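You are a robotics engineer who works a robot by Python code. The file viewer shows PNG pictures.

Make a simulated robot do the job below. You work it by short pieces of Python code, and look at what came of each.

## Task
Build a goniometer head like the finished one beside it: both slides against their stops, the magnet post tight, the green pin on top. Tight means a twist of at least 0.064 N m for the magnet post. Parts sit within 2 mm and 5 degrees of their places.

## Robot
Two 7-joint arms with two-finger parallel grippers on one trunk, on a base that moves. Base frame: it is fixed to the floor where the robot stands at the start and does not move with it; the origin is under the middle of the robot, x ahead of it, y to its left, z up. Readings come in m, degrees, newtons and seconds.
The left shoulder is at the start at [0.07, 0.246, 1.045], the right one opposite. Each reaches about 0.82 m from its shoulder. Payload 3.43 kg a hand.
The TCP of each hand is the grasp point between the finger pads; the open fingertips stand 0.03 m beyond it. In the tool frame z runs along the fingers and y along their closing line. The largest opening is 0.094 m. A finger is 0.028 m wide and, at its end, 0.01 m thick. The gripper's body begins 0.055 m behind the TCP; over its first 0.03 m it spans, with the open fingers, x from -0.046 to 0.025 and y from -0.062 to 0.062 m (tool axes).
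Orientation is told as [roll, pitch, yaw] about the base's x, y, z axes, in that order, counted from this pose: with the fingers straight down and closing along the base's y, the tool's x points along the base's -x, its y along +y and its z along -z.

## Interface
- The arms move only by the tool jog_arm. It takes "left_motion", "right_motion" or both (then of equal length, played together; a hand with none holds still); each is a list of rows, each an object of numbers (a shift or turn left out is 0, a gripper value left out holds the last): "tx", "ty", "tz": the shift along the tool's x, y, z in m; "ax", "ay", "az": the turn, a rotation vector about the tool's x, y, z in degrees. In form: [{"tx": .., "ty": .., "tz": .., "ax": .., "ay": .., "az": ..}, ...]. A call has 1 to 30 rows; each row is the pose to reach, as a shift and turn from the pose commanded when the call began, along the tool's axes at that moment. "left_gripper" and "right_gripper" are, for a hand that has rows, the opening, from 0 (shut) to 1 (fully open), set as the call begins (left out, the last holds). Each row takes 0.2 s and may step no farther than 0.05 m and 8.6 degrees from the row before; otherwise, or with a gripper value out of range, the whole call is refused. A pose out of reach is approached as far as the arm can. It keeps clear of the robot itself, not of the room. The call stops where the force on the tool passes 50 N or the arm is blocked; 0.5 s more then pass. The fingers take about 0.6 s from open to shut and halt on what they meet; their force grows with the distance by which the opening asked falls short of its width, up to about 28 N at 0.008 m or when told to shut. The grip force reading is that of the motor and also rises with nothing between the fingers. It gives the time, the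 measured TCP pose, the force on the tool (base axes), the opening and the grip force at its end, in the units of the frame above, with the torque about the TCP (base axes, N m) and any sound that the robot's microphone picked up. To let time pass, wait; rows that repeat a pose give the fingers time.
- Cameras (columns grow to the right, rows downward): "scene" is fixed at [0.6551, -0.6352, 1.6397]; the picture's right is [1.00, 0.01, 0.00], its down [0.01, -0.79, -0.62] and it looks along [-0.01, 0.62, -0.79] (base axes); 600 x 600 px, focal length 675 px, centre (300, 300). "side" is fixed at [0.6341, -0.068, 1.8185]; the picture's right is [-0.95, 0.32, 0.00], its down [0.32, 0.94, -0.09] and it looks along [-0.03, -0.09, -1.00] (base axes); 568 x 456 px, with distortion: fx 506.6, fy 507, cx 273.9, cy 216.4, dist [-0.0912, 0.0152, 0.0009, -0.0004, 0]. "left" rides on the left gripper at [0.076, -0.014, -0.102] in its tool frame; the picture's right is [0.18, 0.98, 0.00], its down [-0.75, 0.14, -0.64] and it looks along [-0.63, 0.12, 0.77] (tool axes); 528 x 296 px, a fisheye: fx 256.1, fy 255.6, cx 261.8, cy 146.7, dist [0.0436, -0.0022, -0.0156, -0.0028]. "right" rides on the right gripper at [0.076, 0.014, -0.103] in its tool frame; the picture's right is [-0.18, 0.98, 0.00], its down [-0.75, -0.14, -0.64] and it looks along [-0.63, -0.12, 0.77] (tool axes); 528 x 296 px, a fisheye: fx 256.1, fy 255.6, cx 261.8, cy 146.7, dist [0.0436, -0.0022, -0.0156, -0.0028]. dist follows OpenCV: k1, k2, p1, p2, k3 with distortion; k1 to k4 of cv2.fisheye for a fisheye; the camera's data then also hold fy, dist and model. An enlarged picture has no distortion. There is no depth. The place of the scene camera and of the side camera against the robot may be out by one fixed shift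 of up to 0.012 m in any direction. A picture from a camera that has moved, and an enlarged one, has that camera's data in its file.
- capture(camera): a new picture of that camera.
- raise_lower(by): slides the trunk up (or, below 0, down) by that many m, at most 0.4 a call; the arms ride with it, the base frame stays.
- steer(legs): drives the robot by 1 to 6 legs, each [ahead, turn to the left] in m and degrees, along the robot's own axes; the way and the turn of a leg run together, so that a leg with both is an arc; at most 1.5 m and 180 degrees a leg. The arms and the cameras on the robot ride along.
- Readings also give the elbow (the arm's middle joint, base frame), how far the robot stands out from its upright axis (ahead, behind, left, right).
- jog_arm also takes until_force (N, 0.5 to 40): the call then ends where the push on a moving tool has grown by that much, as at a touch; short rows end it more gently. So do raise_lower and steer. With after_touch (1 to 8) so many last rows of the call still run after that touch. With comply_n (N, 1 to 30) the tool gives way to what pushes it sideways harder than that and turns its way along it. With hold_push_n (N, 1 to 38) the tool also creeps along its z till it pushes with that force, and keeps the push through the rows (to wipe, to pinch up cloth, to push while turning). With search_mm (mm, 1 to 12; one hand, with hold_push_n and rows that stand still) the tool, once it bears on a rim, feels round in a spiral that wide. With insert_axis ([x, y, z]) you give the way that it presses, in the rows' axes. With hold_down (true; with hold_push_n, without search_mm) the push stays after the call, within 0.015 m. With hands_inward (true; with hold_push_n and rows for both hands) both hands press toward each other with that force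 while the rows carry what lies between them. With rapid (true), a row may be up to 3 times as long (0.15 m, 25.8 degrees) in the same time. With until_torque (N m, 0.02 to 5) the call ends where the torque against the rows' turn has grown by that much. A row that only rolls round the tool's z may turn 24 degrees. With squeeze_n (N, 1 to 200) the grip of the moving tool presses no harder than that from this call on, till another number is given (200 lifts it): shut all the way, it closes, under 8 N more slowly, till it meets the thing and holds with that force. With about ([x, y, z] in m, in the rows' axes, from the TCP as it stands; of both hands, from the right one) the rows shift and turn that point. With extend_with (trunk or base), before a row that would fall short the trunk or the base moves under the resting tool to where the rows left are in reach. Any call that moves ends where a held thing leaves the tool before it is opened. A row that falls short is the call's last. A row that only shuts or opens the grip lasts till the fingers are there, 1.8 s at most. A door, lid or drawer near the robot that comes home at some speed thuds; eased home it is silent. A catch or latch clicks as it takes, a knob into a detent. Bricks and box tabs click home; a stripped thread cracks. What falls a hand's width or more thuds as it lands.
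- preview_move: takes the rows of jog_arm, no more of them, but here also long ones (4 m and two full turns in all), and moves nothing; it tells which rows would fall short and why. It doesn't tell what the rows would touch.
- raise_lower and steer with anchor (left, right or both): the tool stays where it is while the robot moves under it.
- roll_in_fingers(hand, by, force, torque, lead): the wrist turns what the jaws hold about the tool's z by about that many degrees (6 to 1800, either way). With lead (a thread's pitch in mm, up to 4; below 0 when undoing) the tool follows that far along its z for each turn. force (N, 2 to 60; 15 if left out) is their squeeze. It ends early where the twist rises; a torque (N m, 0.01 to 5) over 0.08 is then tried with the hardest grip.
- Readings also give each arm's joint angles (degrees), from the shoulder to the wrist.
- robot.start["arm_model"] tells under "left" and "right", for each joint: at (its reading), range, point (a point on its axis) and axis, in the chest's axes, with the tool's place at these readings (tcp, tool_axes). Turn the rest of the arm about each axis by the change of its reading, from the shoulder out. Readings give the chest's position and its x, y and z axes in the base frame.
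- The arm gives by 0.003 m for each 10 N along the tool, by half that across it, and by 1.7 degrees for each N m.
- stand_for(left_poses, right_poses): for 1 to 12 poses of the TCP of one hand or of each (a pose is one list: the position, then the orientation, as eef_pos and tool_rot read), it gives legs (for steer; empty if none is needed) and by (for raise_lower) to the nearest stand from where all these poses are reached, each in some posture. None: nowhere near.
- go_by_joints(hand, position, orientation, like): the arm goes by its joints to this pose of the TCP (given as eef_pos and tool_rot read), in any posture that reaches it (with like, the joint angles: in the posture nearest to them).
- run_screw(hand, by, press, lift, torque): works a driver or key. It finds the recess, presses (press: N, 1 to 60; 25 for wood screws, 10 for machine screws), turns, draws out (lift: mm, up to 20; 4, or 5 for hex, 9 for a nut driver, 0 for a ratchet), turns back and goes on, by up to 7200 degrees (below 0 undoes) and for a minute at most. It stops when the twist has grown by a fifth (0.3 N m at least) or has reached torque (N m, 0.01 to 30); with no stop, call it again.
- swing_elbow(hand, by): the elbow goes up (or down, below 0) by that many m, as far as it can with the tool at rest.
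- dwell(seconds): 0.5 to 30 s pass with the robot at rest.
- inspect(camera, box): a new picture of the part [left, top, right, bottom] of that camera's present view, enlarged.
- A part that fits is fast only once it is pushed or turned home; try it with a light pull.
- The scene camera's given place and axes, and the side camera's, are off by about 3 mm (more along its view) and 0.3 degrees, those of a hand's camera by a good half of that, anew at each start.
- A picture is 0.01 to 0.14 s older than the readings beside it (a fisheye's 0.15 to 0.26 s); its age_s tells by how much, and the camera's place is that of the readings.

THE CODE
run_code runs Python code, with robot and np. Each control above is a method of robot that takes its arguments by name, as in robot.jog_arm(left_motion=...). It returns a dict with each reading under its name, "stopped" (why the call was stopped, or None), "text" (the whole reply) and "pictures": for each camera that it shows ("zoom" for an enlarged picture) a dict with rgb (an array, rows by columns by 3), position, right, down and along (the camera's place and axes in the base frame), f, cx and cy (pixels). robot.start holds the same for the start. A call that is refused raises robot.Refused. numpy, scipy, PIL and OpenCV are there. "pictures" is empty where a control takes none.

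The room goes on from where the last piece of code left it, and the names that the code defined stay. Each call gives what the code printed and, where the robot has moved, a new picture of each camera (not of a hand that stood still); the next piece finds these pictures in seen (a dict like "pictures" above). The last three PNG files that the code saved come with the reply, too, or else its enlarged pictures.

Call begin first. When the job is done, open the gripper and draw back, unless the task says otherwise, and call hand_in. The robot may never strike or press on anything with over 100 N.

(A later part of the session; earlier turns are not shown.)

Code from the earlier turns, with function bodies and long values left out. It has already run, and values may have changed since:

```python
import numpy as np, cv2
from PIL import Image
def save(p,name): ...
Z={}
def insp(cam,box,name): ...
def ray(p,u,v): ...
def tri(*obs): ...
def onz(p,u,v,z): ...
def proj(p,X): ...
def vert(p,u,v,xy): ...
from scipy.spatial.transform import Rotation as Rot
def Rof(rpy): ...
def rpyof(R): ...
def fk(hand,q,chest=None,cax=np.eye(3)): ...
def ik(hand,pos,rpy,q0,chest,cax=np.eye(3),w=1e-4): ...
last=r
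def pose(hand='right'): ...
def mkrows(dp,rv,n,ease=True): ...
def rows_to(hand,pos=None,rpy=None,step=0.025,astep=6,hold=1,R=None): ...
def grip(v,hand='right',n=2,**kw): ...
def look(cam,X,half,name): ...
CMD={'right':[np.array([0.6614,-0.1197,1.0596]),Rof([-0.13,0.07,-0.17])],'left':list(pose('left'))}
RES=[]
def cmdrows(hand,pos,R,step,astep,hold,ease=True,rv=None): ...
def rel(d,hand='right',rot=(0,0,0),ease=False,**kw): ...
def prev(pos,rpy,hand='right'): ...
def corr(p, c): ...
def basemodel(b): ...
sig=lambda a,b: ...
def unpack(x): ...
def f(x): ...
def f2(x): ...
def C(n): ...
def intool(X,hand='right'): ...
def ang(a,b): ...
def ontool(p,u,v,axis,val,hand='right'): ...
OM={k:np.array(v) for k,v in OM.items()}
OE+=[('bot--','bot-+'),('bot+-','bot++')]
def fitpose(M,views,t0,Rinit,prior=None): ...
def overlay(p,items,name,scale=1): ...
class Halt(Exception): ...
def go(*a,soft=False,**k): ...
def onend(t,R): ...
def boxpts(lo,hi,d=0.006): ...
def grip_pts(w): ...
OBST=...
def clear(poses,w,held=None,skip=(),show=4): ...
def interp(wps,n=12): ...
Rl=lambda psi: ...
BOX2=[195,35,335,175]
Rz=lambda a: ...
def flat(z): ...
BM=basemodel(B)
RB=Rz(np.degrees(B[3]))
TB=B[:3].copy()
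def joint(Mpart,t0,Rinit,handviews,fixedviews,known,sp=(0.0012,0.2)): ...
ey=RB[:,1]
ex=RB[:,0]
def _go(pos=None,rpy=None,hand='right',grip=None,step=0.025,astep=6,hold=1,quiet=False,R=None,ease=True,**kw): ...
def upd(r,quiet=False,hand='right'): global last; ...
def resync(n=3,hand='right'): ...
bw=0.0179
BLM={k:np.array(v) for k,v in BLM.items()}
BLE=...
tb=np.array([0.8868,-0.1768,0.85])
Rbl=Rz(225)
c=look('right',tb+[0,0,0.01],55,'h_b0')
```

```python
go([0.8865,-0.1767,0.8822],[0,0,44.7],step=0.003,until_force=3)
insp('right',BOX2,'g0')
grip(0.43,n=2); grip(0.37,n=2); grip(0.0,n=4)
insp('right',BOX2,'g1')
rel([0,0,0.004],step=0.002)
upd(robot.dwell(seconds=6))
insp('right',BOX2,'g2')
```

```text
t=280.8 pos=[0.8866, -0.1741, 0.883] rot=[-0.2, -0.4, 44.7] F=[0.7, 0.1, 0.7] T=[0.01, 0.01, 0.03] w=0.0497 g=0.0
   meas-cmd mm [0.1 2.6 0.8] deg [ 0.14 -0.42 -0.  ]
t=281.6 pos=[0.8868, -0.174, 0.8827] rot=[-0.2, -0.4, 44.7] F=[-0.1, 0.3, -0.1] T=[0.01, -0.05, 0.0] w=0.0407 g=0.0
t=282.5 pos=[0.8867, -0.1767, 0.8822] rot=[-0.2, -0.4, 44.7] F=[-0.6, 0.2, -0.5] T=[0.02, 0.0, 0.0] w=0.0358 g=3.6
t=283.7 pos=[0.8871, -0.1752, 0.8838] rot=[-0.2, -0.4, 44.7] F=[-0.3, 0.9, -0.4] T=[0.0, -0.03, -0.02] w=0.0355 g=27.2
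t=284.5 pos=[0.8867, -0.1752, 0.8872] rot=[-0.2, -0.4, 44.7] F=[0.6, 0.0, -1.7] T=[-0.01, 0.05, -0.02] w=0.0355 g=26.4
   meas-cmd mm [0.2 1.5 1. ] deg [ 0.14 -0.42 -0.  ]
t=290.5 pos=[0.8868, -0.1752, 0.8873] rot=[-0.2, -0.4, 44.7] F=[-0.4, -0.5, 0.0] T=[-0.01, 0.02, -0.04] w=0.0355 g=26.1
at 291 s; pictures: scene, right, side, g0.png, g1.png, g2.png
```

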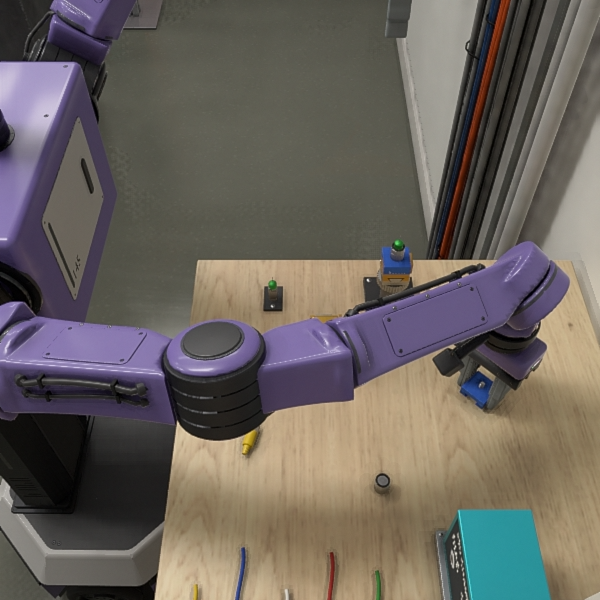

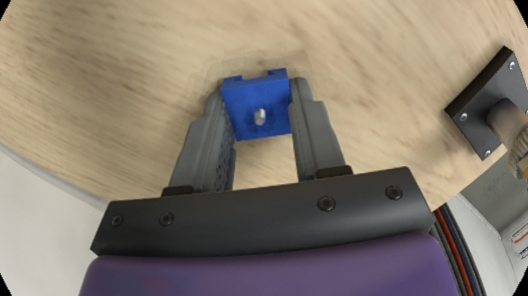

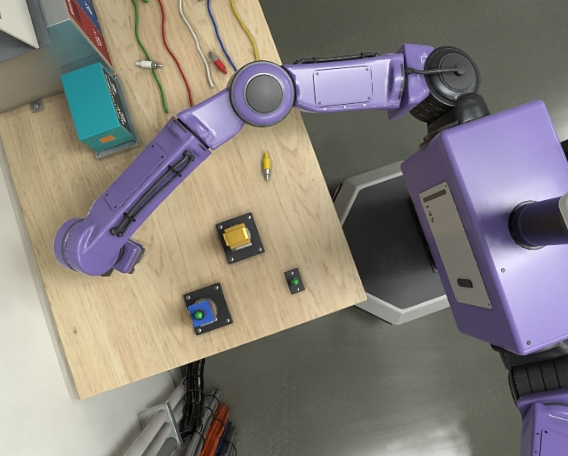

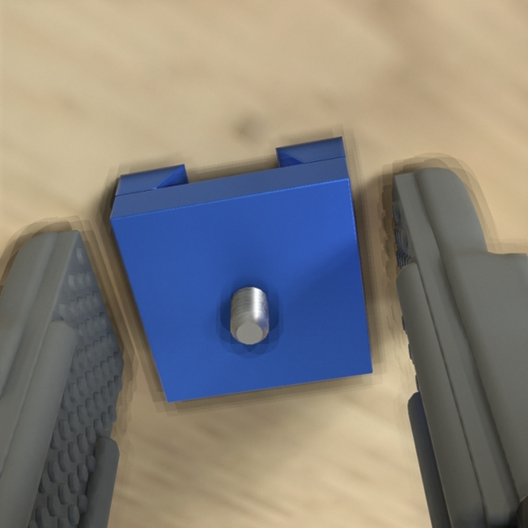

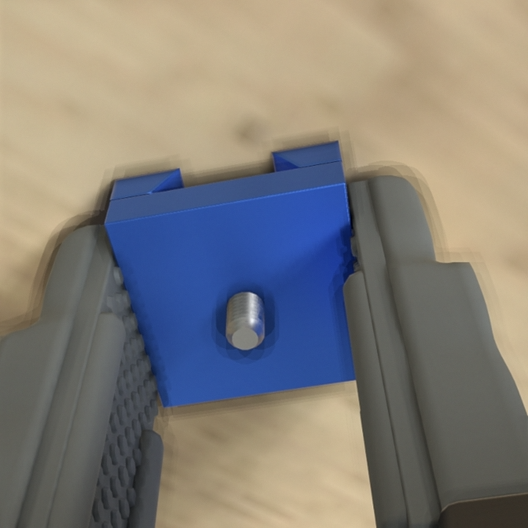

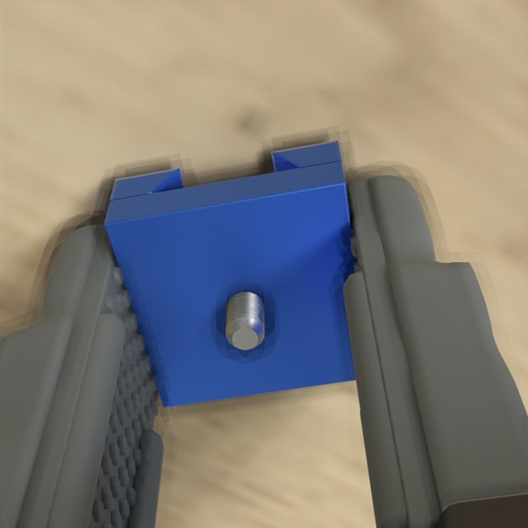

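```python
tin=np.array([0,0,0.033]);Rin=np.diag([1,-1,-1.])
held=boxpts([-0.018,-0.018,0],[0.018,0.018,0.023])@Rin.T+tin
W=[CMD['right'],([0.88,-0.18,0.90],Rof([0,0,45])),([0.80,-0.225,0.90],Rof([0,0,120])),([0.74,-0.24,0.905],Rof([0,0,180.5])),([0.64,-0.24,0.915],Rof([0,0,180.5])),([0.632,-0.21,0.9695],Rof([0,0,180.5])),([0.632,-0.1313,0.9695],Rof([0,0,180.5]))]
clear(interp(W[1:]),0.036,held,show=7)
ch=np.array(last['chest position']); q=np.array(last['right_joint angles'])
for ps,Rx in W:
    q,e=ik('right',np.array(ps),rpyof(Rx),q,ch); print(q.round(0),round(e,4))
for ps,Rx in W[1:]: go(ps,R=Rx,step=0.005,astep=3.5)
print(last['right_joint angles'],last['right_elbow'])
go([0.637,-0.1313,0.9695],step=0.002,until_force=4,hold=3)
insp('right',[185,5,345,165],'h_j0'); look('scene',[0.655,-0.131,0.94],50,'s_j0')
```

```text
clear: [(('fing', 'blue'), 0.0), (('held', 'blue'), 0.0), (('held', 'basetop'), 4.8), (('fing', 'basetop'), 8.8), (('held', 'table'), 17.0), (('fing', 'table'), 20.0), (('held', 'plug'), 21.5)]
[ 101.   17.   70.   47.  -38. -103.   15.] 0.0
[ 103.   19.   70.   50.  -37. -104.   16.] 0.0
[  98.   42.   85.   83.  -48. -112.  -43.] 0.0
[  92.   53.   95.  100.  -47. -119.  -93.] 0.0
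[  95.   67.   95.  123.  -42. -120.  -83.] 0.0
[ 105.   61.   94.  122.  -31. -125.  -74.] 0.0
[ 105.   47.   93.  118.  -32. -121.  -66.] 0.0
t=291.7 pos=[0.8822, -0.1779, 0.9018] rot=[-0.1, -0.3, 45.2] F=[0.0, 0.0, 0.7] T=[0.0, -0.02, 0.0] w=0.0355 g=26.3
   meas-cmd mm [2.2 2.1 1.8] deg [ 0.14 -0.28  0.2 ]
t=296.7 pos=[0.7999, -0.2236, 0.9008] rot=[0.1, 0.1, 120.2] F=[0.4, -0.8, -0.6] T=[-0.04, -0.02, -0.01] w=0.0355 g=26.1
   meas-cmd mm [-0.1  1.4  0.8] deg [-0.14  0.04  0.2 ]
t=301.5 pos=[0.7408, -0.239, 0.9055] rot=[-0.1, 0.2, -179.5] F=[-0.1, 0.8, -2.1] T=[-0.02, -0.02, -0.01] w=0.0355 g=26.3
   meas-cmd mm [0.8 1.  0.5] deg [ 0.1 -0.2  0. ]
t=306.1 pos=[0.641, -0.2383, 0.9159] rot=[-0.1, 0.2, -179.5] F=[-0.9, -0.9, 0.2] T=[0.04, -0.02, 0.0] w=0.0355 g=27.0
   meas-cmd mm [1.  1.7 0.9] deg [ 0.1 -0.2  0. ]
t=309.1 pos=[0.6329, -0.2086, 0.968] rot=[-0.1, 0.2, -179.6] F=[0.2, -0.1, -1.2] T=[-0.02, 0.02, 0.01] w=0.0355 g=26.3
   meas-cmd mm [ 0.9  1.4 -1.5] deg [ 0.1 -0.2 -0.1]
t=312.8 pos=[0.632, -0.13, 0.9688] rot=[-0.1, 0.2, -179.6] F=[-0.1, -0.4, -0.3] T=[0.02, 0.01, 0.01] w=0.0355 g=26.5
   meas-cmd mm [ 0.   1.3 -0.7] deg [ 0.1 -0.2 -0.1]
[107.9, 47.2, 90.8, 118.3, -32.6, -118.6, -68.0] [0.504, -0.4352, 1.1111]
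t=314.2 pos=[0.6363, -0.1297, 0.9696] rot=[-0.1, 0.2, -179.5] F=[0.1, 0.5, -0.9] T=[-0.01, 0.0, -0.01] w=0.0355 g=26.5
   meas-cmd mm [-0.7  1.6  0.1] deg [ 0.1 -0.2  0. ]
at 314 s; pictures: scene, right, side, h_j0.png, s_j0.png
```

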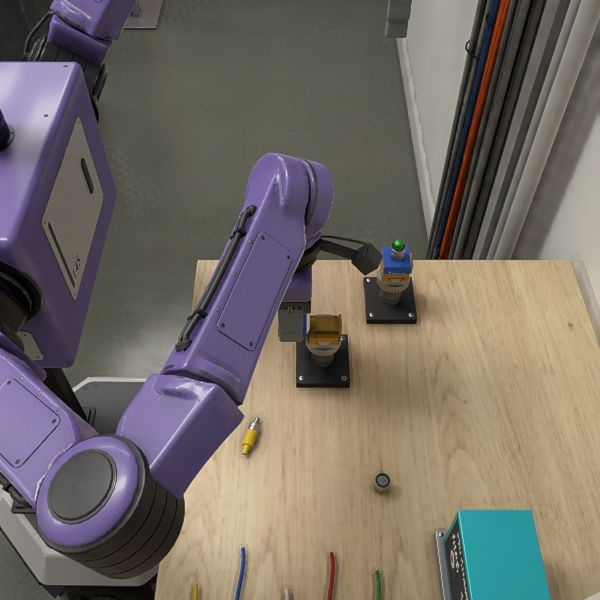

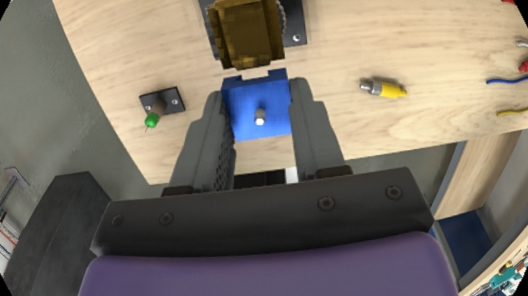

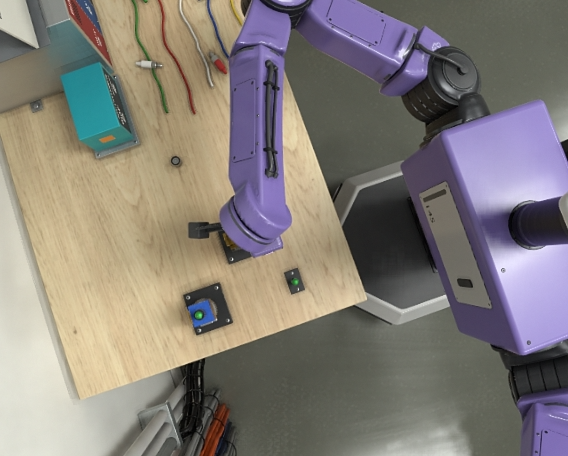

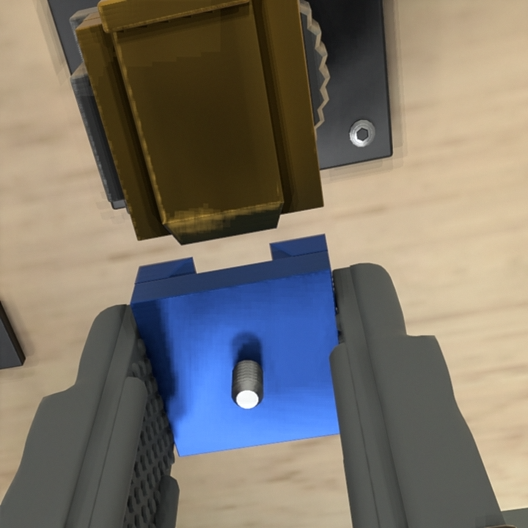

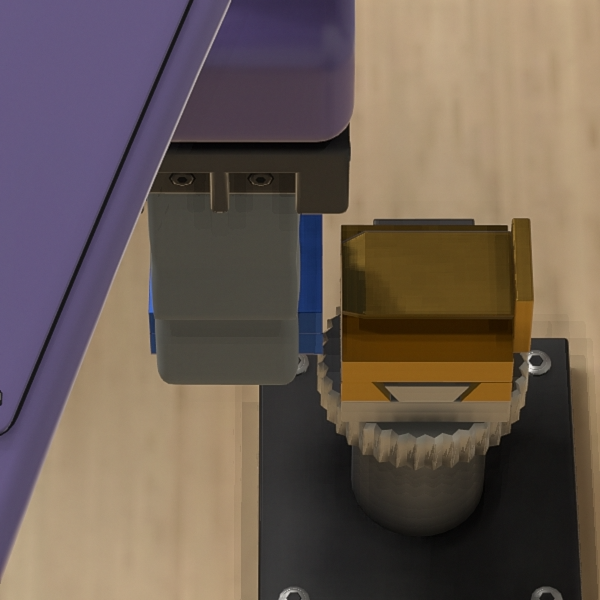

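```python
KM=dict(BM); KM.update({'o'+k:TB+RB@v for k,v in OM.items()})
print(proj(C('s_j0'),np.array([KM[k] for k in ['otop--','obot--','otop+-','otop-+']])))
opb={'top++':(132,305),'top+-':(331,268),'bot++':(139,267),'bot+-':(324,234),'gb++':(192,258),'gb+-':(270,243),'top-+':(180,456),'stud':(247,398)}
ok={'otop-+':(138,240),'otop--':(323,206),'orail+':(165,225),'orail-':(281,202),'otop++':(76,27),'scr--':(362,133)}
osb={'bot+-':(321,353),'top+-':(321,313),'top--':(149,313),'bot--':(151,353)}
t3,R3,cc=joint(BLM,[0.637,-0.131,0.936],np.eye(3),[(C('h_j0'),opb,ok)],[(C('s_j0'),osb)],KM)
print(intool(t3))
joint(BLM,[0.637,-0.131,0.936],np.eye(3),[(C('h_j0'),opb,ok)],[],KM)
overlay(corr(C('h_j0'),cc),[(BLM,BLE,t3,R3,(255,0,0)),(OM,OE,TB,RB,(0,255,0))],'a',2)
overlay(C('s_j0'),[(BLM,BLE,t3,R3,(255,0,0)),(OM,OE,TB,RB,(0,255,0))],'b')
```

```text
[[343.0403 361.667 ]
 [342.2112 401.8404]
 [513.0558 361.9269]
 [341.8165 225.3893]]
  rms 1.01 max 3.0 sd mm [0.12 0.14 0.25] [0.43 0.38 0.25] camcorr [0.2 0.4 0.5] [-0.14  0.06  0.05]
  in base-block frame mm [-40.25   0.66  17.49] rot [ 0.27 -0.72 -0.15]
[0.0036 0.0009 0.0321]
  rms 1.0 max 2.8 sd mm [0.28 0.2  0.64] [0.53 0.51 0.34] camcorr [0.3 0.4 0.3] [-0.17  0.09 -0.07]
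  in base-block frame mm [-39.82   0.44  18.01] rot [ 0.29 -1.22  0.18]
at 314 s; pictures: a.png, b.png
```

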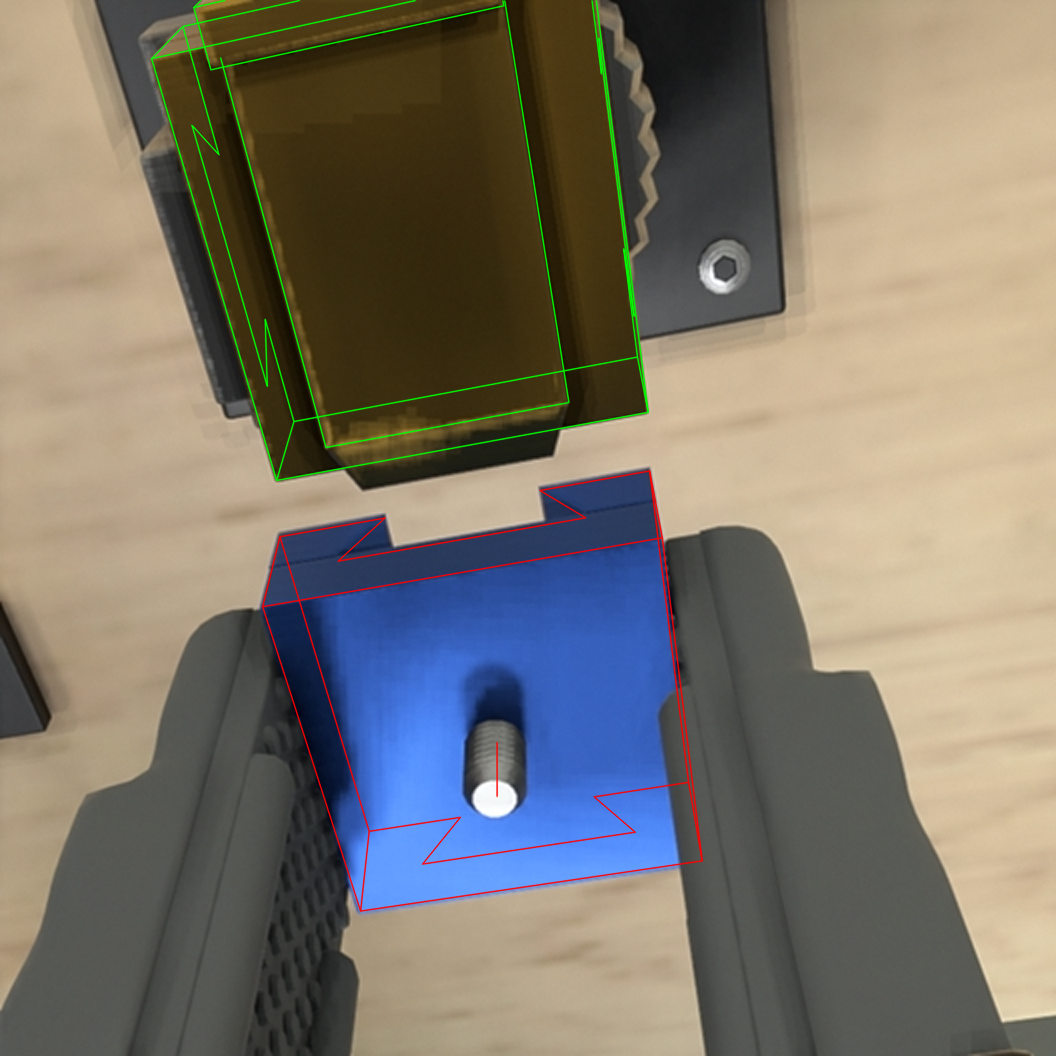

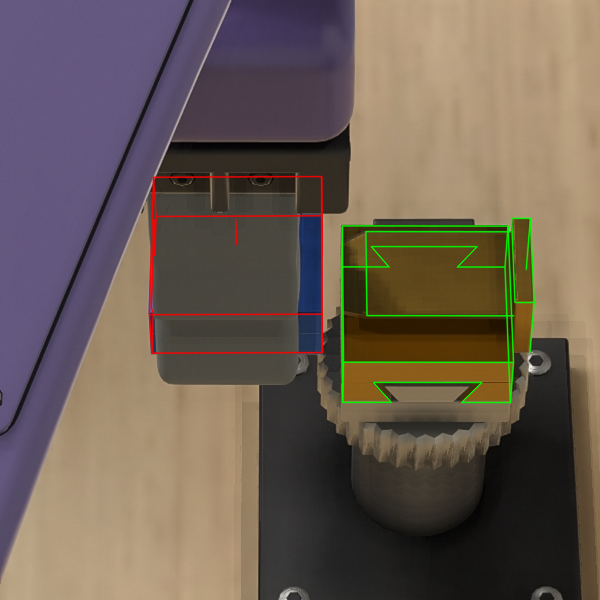

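```python
rel(-0.0004*ey+[0,0,-0.0015]+0.002*ex,step=0.001,hold=4)
insp('right',[215,35,305,125],'h_j1'); 
p=insp('scene',[290,310,330,350],'s_j1')
print(proj(C(p),np.array([KM['otop--'],KM['otop--']+[0,0,0.001],KM['otop--']+[0,0.001,0]])))
```

```text
t=315.7 pos=[0.6393, -0.1301, 0.9673] rot=[-0.1, 0.2, -179.5] F=[0.2, 0.0, -0.3] T=[0.0, -0.03, -0.01] w=0.0355 g=26.9
   meas-cmd mm [ 0.3  1.6 -0.7] deg [ 0.1 -0.2  0. ]
[[302.6015 424.1703]
 [302.7418 417.3757]
 [302.6122 414.415 ]]
at 316 s; pictures: scene, side, h_j1.png, s_j1.png
```

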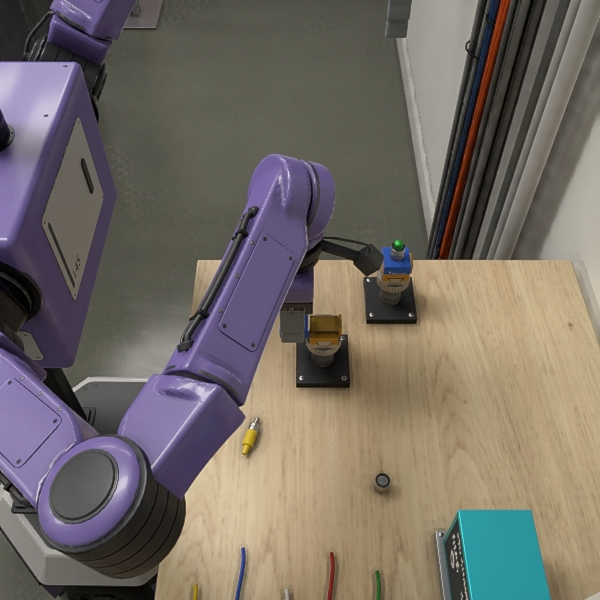

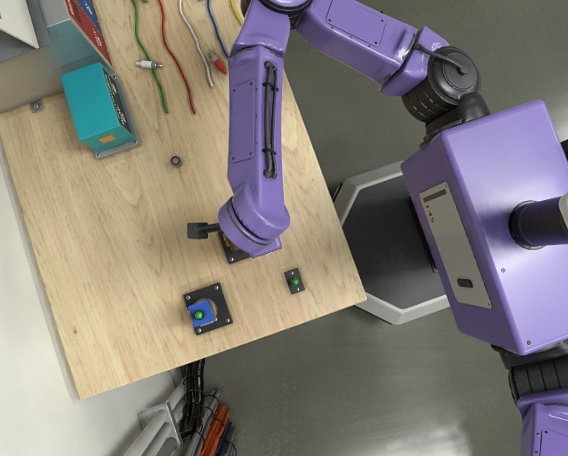

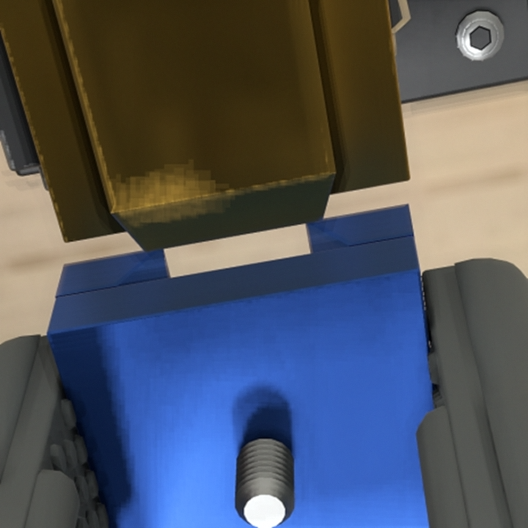

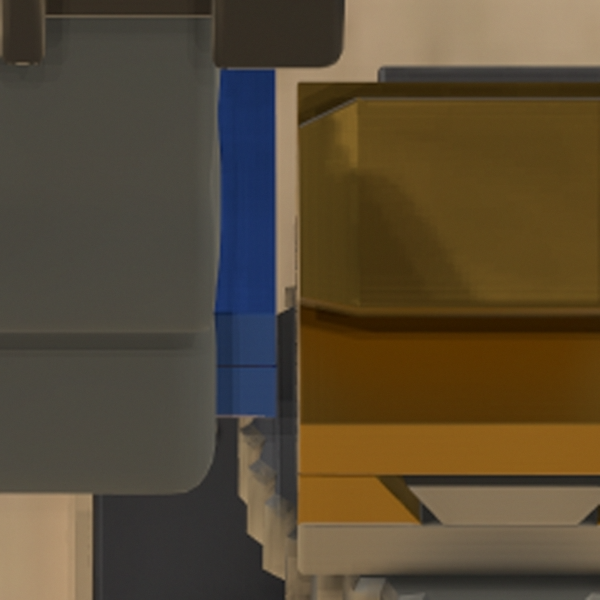

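```python
r=rel(0.009*ex,step=0.0007,hold=5,until_force=5,soft=True)
upd(robot.dwell(seconds=1))
insp('right',[215,35,305,125],'h_j2'); p=insp('scene',[285,295,355,365],'s_j2')
```

```text
t=319.5 pos=[0.6486, -0.1313, 0.9679] rot=[-0.1, 0.2, -179.5] F=[0.9, -0.8, 1.1] T=[0.01, 0.0, 0.03] w=0.0355 g=26.1
   meas-cmd mm [ 0.6  0.3 -0.1] deg [ 0.1 -0.2  0. ]
t=320.5 pos=[0.6485, -0.1313, 0.9679] rot=[-0.1, 0.2, -179.5] F=[-0.3, -0.4, 0.1] T=[0.03, 0.01, 0.01] w=0.0355 g=25.9
at 321 s; pictures: scene, right, side, h_j2.png, s_j2.png
```

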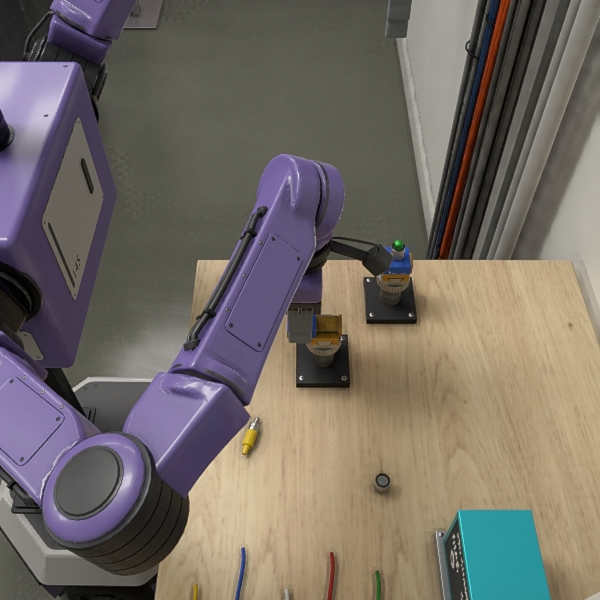

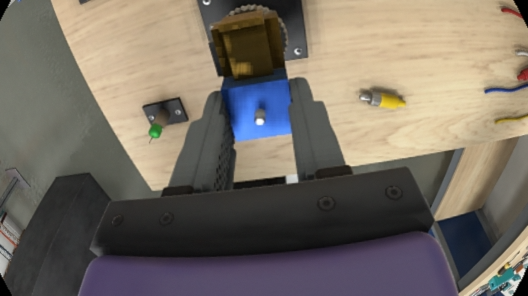

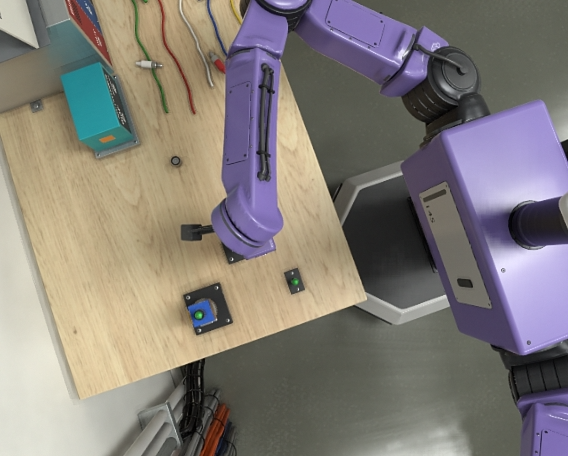

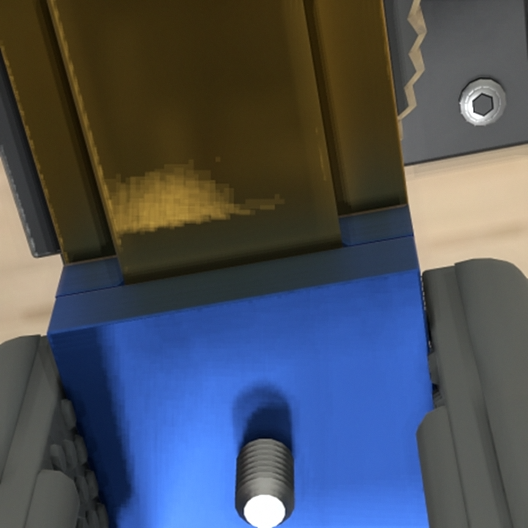

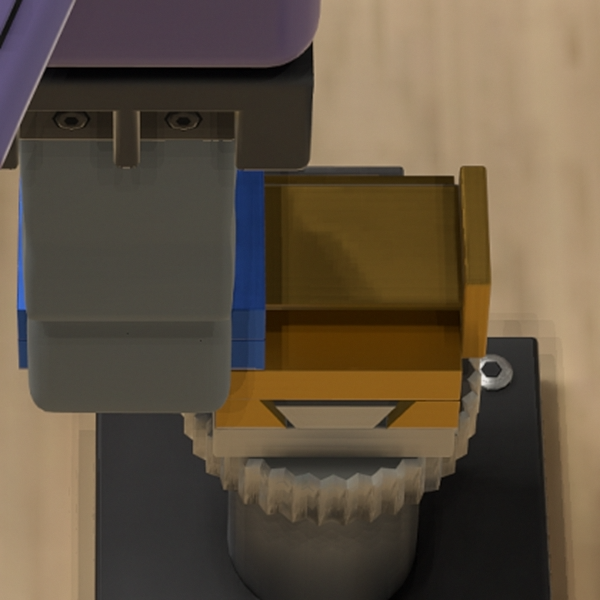

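```python
rel([0,0,-0.0002],hold=1,quiet=True)
for i in range(3):
    r=rel(0.008*ex,step=0.001,hold=5,until_force=6,soft=True)
    if r['stopped']: break
    F=np.array(r['right_wrist_force'])
    if F[1]<-3 or abs(F[2])>2.5: rel(min(0,(F[1]+1.5)*0.0001)*ey+[0,0,np.clip(F[2]*0.00015,-0.0005,0.0005)],hold=1,quiet=True)
r=rel(0.009*ex,step=0.0005,hold=5,until_force=6,soft=True)
upd(robot.dwell(seconds=1))
insp('right',[205,25,325,145],'h_j3'); p=insp('scene',[285,295,355,365],'s_j3')
```

```text
t=323.8 pos=[0.6572, -0.1305, 0.9683] rot=[-0.1, 0.2, -179.5] F=[0.1, 0.6, -1.0] T=[0.0, -0.06, 0.03] w=0.0355 g=26.8
   meas-cmd mm [1.2 1.  0.5] deg [ 0.1 -0.2  0. ]
t=326.6 pos=[0.6643, -0.1307, 0.9665] rot=[-0.1, 0.2, -179.5] F=[-0.1, -0.6, 1.0] T=[-0.06, 0.04, -0.03] w=0.0355 g=26.6
   meas-cmd mm [ 0.3  0.8 -1.3] deg [ 0.1 -0.2  0. ]
t=329.4 pos=[0.6723, -0.13, 0.9688] rot=[-0.1, 0.2, -179.5] F=[0.1, 0.4, 0.2] T=[0.0, 0.03, 0.0] w=0.0355 g=26.9
   meas-cmd mm [0.3 1.4 1. ] deg [ 0.1 -0.2  0. ]
t=333.7 pos=[0.6793, -0.13, 0.968] rot=[0.0, -0.2, -179.5] F=[-3.2, -1.0, 0.7] T=[-0.02, 0.07, 0.02] w=0.0355 g=26.5
   | stopped in row 19 (right hand): the force on the tool changed by as much as was asked; the commanded pose now lies on the row's line, as far along as the tool got
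   CMD on line [ 0.6793 -0.1313  0.9678]
t=334.7 pos=[0.6793, -0.1299, 0.968] rot=[0.0, -0.3, -179.5] F=[-2.9, -1.4, 0.2] T=[0.0, 0.07, 0.02] w=0.0355 g=25.7
at 335 s; pictures: scene, right, side, h_j3.png, s_j3.png
```

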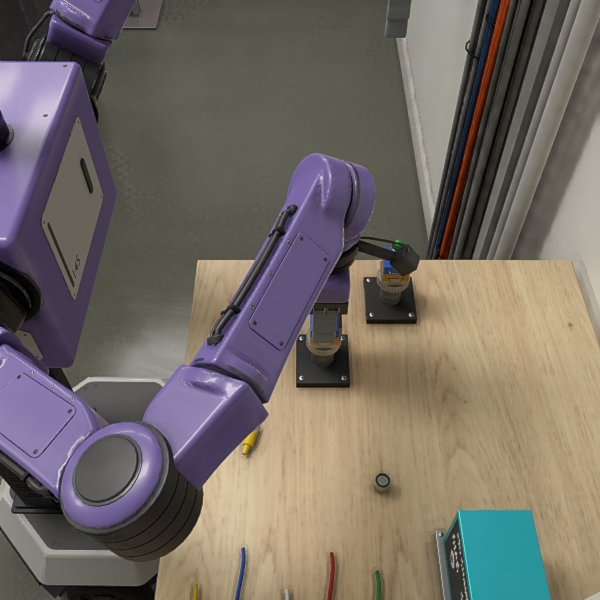

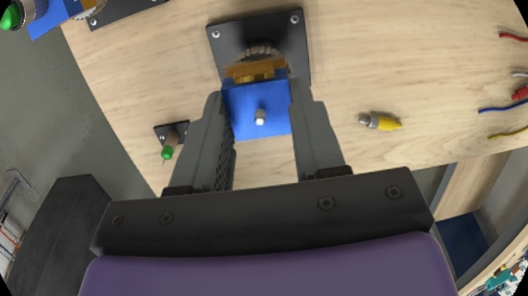

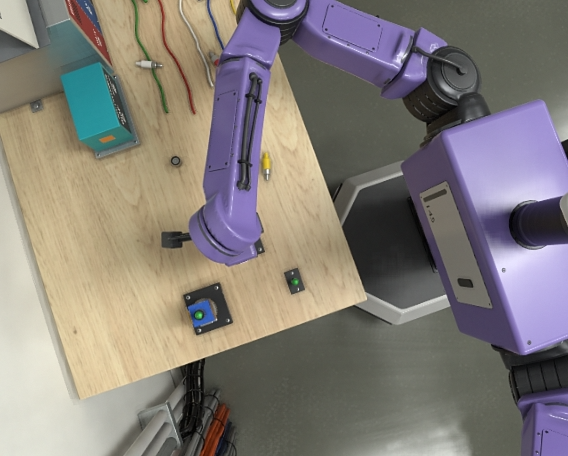

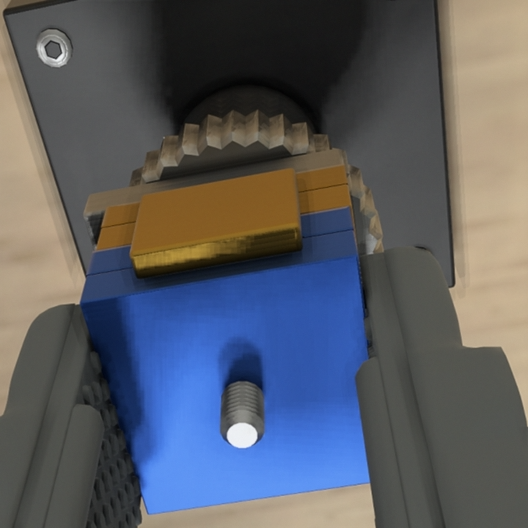

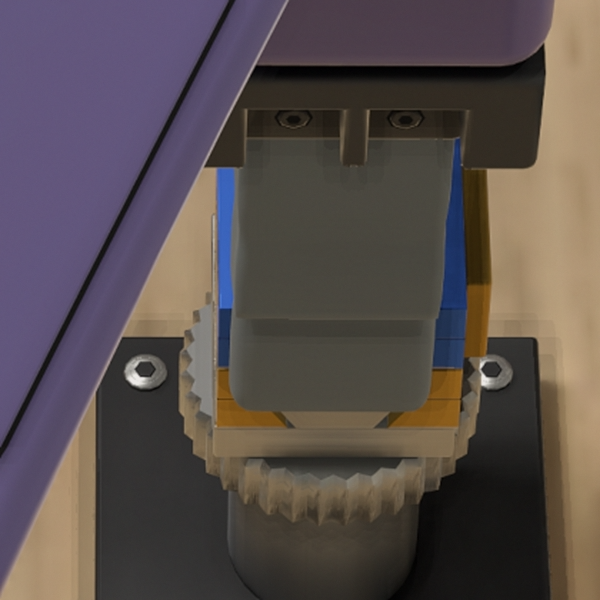

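```python
rel(0.0004*ey+0.0002*ex,hold=4)
grip(0.37,n=3); grip(0.42,n=2); grip(0.53,n=2)
insp('right',[205,25,325,145],'h_j4')
rel([0,0,0.045],step=0.005)
go([0.70,-0.23,1.03],[0,0,95])
go([0.75,-0.30,0.95],[0,0,30],grip=0.4)
print(last['right_joint angles'],last['right_elbow'])
upd(robot.swing_elbow(hand='right',by=0.12));print(last['right_joint angles'],last['right_elbow'])
look('scene',[0.68,-0.131,0.94],40,'s_j5');look('side',[0.68,-0.131,0.94],40,'t_j5')
```

```text
t=335.7 pos=[0.6793, -0.1299, 0.9679] rot=[0.0, -0.3, -179.5] F=[-3.2, -0.8, 0.7] T=[-0.03, 0.11, -0.01] w=0.0355 g=26.6
   meas-cmd mm [-0.2  1.   0.1] deg [-0.   0.3  0. ]
t=336.5 pos=[0.6793, -0.1299, 0.9679] rot=[0.0, -0.3, -179.5] F=[-4.0, -0.7, 0.5] T=[0.01, 0.11, 0.03] w=0.0355 g=26.7
t=337.5 pos=[0.6798, -0.1284, 0.9678] rot=[0.0, -0.3, -179.5] F=[-0.9, 0.7, 0.2] T=[-0.02, 0.04, 0.01] w=0.0391 g=0.0
t=338.3 pos=[0.6793, -0.1297, 0.9675] rot=[0.0, -0.3, -179.5] F=[-0.3, -0.1, -0.1] T=[-0.02, -0.05, 0.01] w=0.0504 g=0.2
t=340.6 pos=[0.6795, -0.1304, 1.0111] rot=[0.0, -0.3, -179.5] F=[-0.6, -1.0, 0.9] T=[0.02, -0.04, 0.03] w=0.0504 g=0.0
   meas-cmd mm [-0.   0.5 -1.7] deg [-0.   0.3  0. ]
t=344.1 pos=[0.7002, -0.2298, 1.0287] rot=[0.0, -0.1, 94.9] F=[1.0, -0.4, -0.1] T=[-0.02, 0.01, 0.0] w=0.0504 g=0.2
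   meas-cmd mm [ 0.2  0.2 -1.3] deg [ 0.1   0.01 -0.1 ]
t=346.9 pos=[0.7502, -0.2986, 0.9501] rot=[0.2, 0.0, 30.0] F=[0.3, 0.0, 0.5] T=[-0.04, -0.01, -0.01] w=0.0373 g=0.2
   meas-cmd mm [0.2 1.4 0.1] deg [0.17 0.1  0.  ]
[129.1, 52.9, 54.1, 94.6, -35.3, -103.4, 36.0] [0.4597, -0.464, 1.1542]
t=348.6 pos=[0.7501, -0.2988, 0.9499] rot=[0.3, 0.2, 30.1] F=[-0.4, -0.3, 0.7] T=[-0.02, -0.03, -0.01] w=0.0373 g=0.1
[152.4, 22.5, 9.8, 94.5, -7.0, -73.8, 2.7] [0.4473, -0.3502, 1.2707]
at 349 s; pictures: scene, right, side, h_j4.png, s_j5.png, t_j5.png
```

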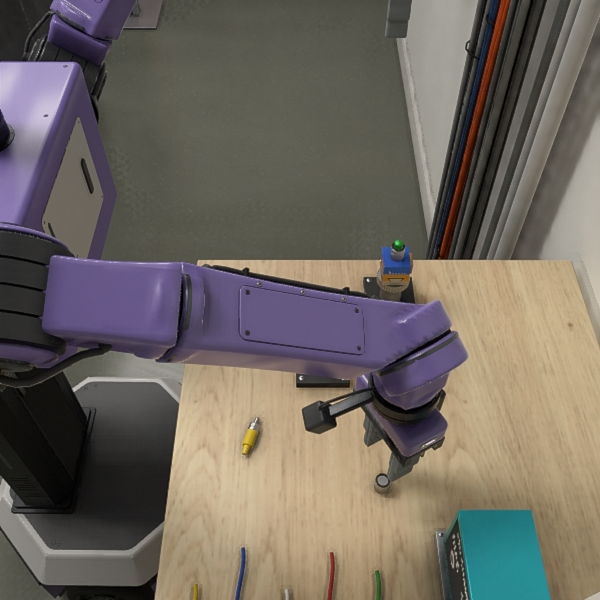

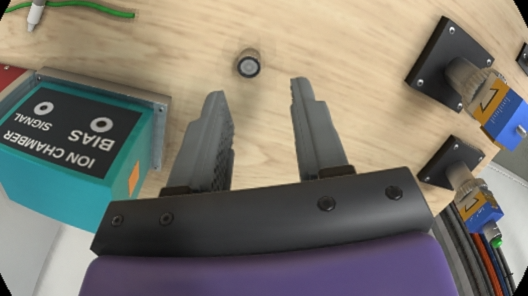

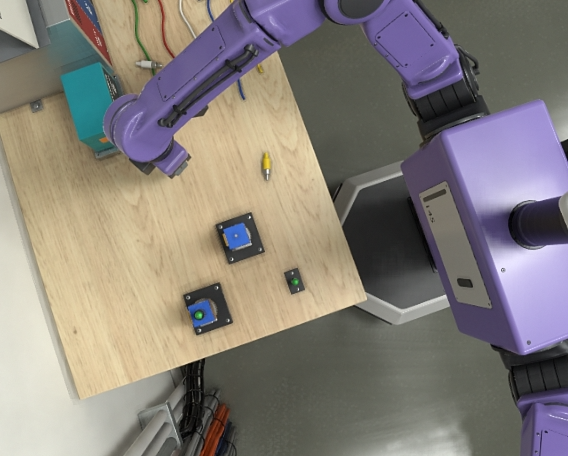

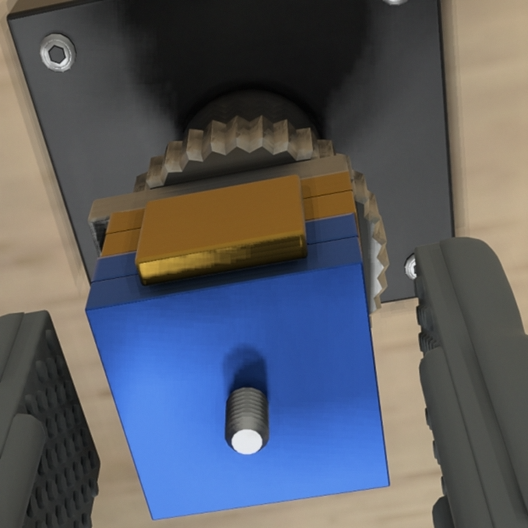

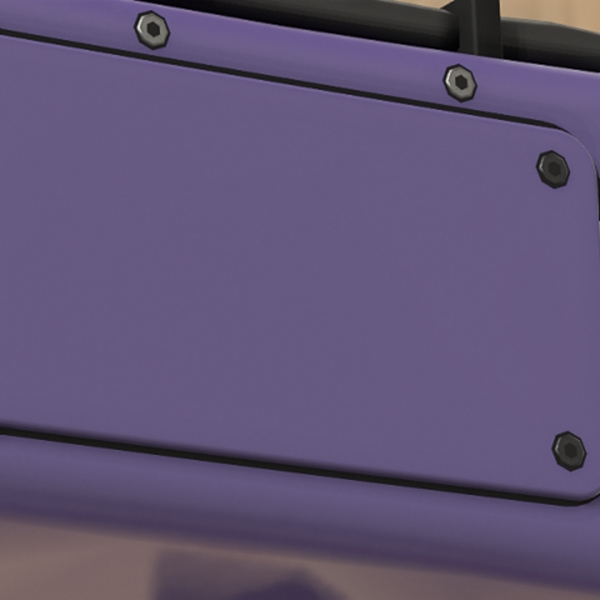

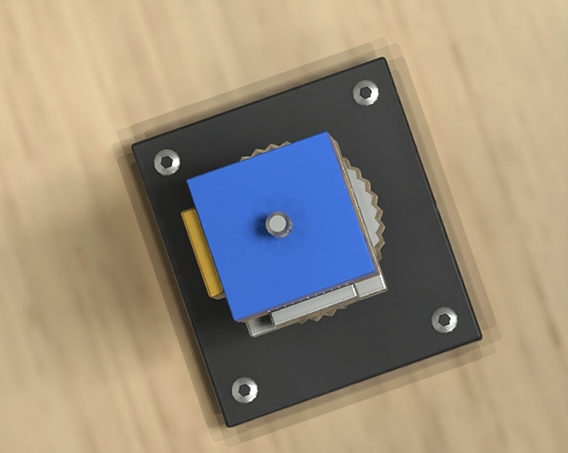

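```python
OBST.pop('blue'); OBST['basetop']=([0.655,-0.156,0.85],[0.706,-0.106,0.960])
pt,_=tri((C('s_post'),287,270),(C('t_post'),274,214)); print(pt,_)
def circ(c,r,n=48):
    th=np.linspace(0,2*np.pi,n+1); return np.c_[c[0]+r*np.cos(th),c[1]+r*np.sin(th),np.full(n+1,c[2])]
def ovc(p,circles,name,scale=1):
    im=cv2.resize(p['rgb'],None,fx=scale,fy=scale,interpolation=cv2.INTER_CUBIC).copy()
    for c,r,col in circles:
        uv=(proj(p,circ(c,r))+0.5)*scale-0.5
        cv2.polylines(im,[(uv*16).astype(np.int32)],False,col,1,cv2.LINE_AA,4)
    Image.fromarray(im).save(name+'.png')
go([pt[0],pt[1],0.92],[0,0,0],step=0.01)
c=look('right',pt-[0,0,0.01],44,'h_p0')
red=(255,0,0);grn=(0,255,0)
ovc(C(c),[(pt,0.009,red),(pt,0.0066,red),([pt[0],pt[1],0.85],0.009,grn)],'a')
ovc(C('s_post'),[(pt,0.009,red),(pt,0.0066,red),([pt[0],pt[1],0.85],0.009,grn)],'b')
```

```text
[ 0.75   -0.309   0.8715] [0.0001, 0.0001]
t=350.1 pos=[0.7487, -0.309, 0.9195] rot=[0.1, 0.3, 0.1] F=[0.4, 0.0, 0.7] T=[-0.01, 0.01, -0.02] w=0.0373 g=0.0
   meas-cmd mm [-1.3  0.  -0.5] deg [0.1 0.3 0.1]
at 350 s; pictures: scene, right, side, h_p0.png, a.png, b.png
```

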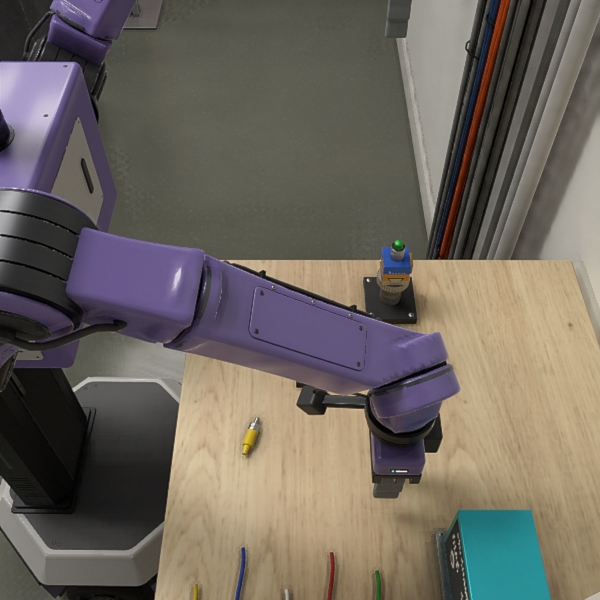

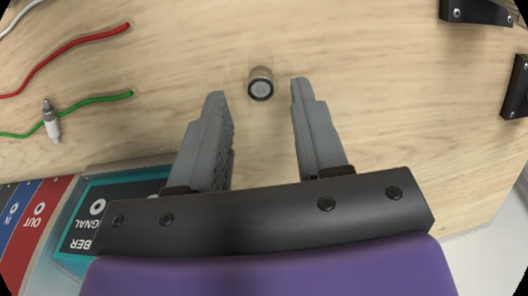

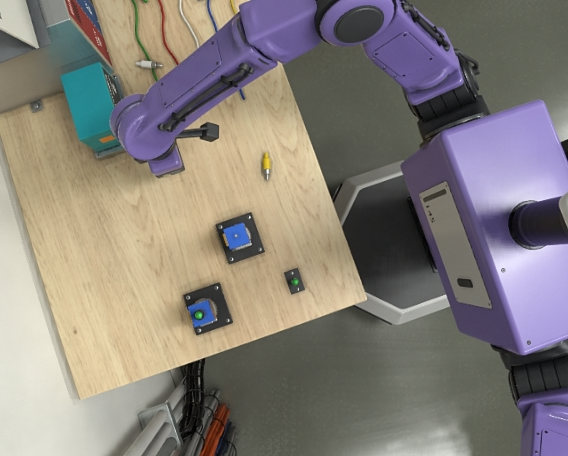

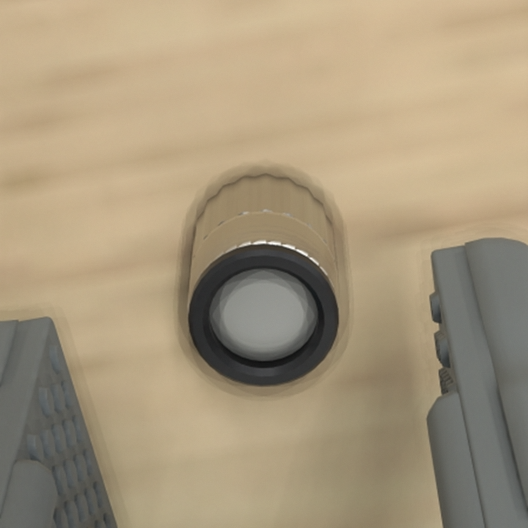

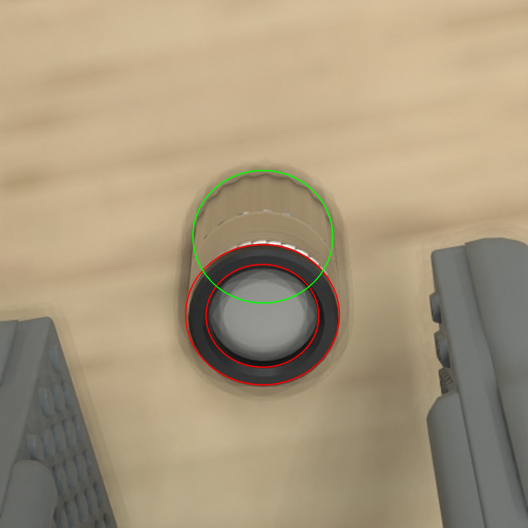

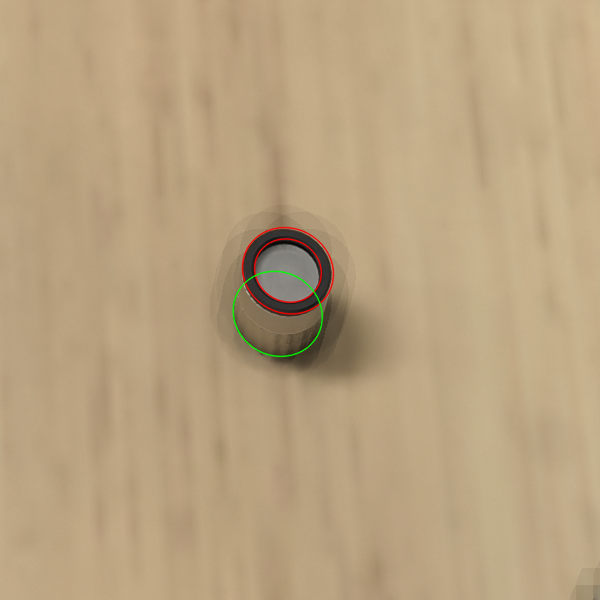

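```python
BOXP=[222,70,302,150]
go([0.7506,-0.309,0.885],[0,0,0],step=0.003,until_force=3,grip=0.33)
insp('right',BOXP,'p0')
grip(0.23,n=2); grip(0.18,n=2); grip(0.0,n=3)
insp('right',BOXP,'p1')
grip(0.22,n=2); grip(0.31,n=2)
go(None,[0,0,-90],astep=5,hold=3)
insp('right',BOXP,'p2')
grip(0.23,n=2); grip(0.18,n=2); grip(0.0,n=3)
insp('right',BOXP,'p3')
def montage(names,out,cols=2,size=400):
    ims=[cv2.resize(Z[n]['rgb'],(size,size),interpolation=cv2.INTER_AREA) for n in names]
    while len(ims)%cols: ims.append(np.zeros_like(ims[0]))
    Image.fromarray(np.vstack([np.hstack(ims[i:i+cols]) for i in range(0,len(ims),cols)])).save(out+'.png')
def ringfit(n,thr=62):
    im=Z[n]['rgb'].astype(int); m=((im.max(2)<thr)).astype(np.uint8)
    m=cv2.morphologyEx(m,cv2.MORPH_OPEN,np.ones((5,5),np.uint8))
    cs,hi=cv2.findContours(m,cv2.RETR_CCOMP,cv2.CHAIN_APPROX_NONE)
    return [np.round(np.r_[e[0],e[1]],1) for e in [cv2.fitEllipse(c) for c in cs if len(c)>200]]
for n in ['p0','p1','p2','p3']: print(n,ringfit(n))
montage(['p0','p1','p2','p3'],'m',size=528)
```

```text
t=353.2 pos=[0.7508, -0.3075, 0.8842] rot=[0.1, 0.3, 0.1] F=[0.2, -0.2, 0.0] T=[0.02, 0.0, 0.03] w=0.0314 g=0.2
   meas-cmd mm [ 0.2  1.5 -0.8] deg [0.1 0.3 0.1]
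t=353.8 pos=[0.7518, -0.306, 0.885] rot=[0.1, 0.3, 0.1] F=[-0.1, -0.6, -0.6] T=[-0.04, -0.01, 0.01] w=0.0208 g=0.1
t=356.0 pos=[0.7521, -0.306, 0.8846] rot=[0.1, 0.5, 0.0] F=[-1.3, 0.2, -0.6] T=[0.02, -0.02, 0.02] w=0.0175 g=1.6
   | stopped in row 2 (right hand): the held thing left the tool; the commanded pose is now the measured one
t=356.7 pos=[0.7521, -0.306, 0.8846] rot=[0.1, 0.5, 0.0] F=[-1.0, -0.6, 0.4] T=[-0.02, -0.02, 0.02] w=0.0171 g=27.7
t=357.3 pos=[0.7514, -0.3078, 0.8836] rot=[0.1, 0.5, 0.0] F=[0.2, 0.0, 0.2] T=[-0.01, 0.0, 0.01] w=0.0212 g=0.0
t=358.1 pos=[0.7515, -0.3078, 0.8835] rot=[0.1, 0.5, 0.0] F=[0.3, -0.2, -0.3] T=[0.01, 0.0, -0.02] w=0.0291 g=0.0
t=362.4 pos=[0.7505, -0.3072, 0.8849] rot=[-0.2, 0.3, -89.7] F=[0.4, 0.3, 0.0] T=[0.0, -0.04, 0.01] w=0.0291 g=0.0
   meas-cmd mm [-0.1  1.8 -0.1] deg [0.3 0.2 0.3]
t=363.2 pos=[0.75, -0.3078, 0.885] rot=[-0.3, 0.2, -90.2] F=[0.3, -0.5, -0.1] T=[0.0, -0.02, 0.03] w=0.0221 g=0.1
t=364.0 pos=[0.7502, -0.3068, 0.8843] rot=[-0.3, 0.2, -90.2] F=[-0.1, 0.4, 0.8] T=[-0.02, 0.02, 0.01] w=0.0175 g=1.3
t=365.0 pos=[0.7502, -0.3068, 0.8843] rot=[-0.3, 0.2, -90.2] F=[-0.9, -0.7, 0.5] T=[-0.04, -0.01, 0.02] w=0.0174 g=28.2
p0 [array([235.8, 318.7, 180.9, 204. ]), array([236.8, 316.3, 112.1, 142.6])]
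p1 [array([238.4, 326.9, 169.6, 184.9])]
p2 [array([243.9, 331.8, 181.1, 205.9]), array([244.9, 328.9,  93.1, 125.5]), array([ 90.8, 312.1,  42.3, 174.9])]
p3 [array([237.1, 328.7, 169.7, 184.1]), array([144.2, 254. ,  22.8,  94. ])]
at 365 s; pictures: scene, right, side, p2.png, p3.png, m.png
```

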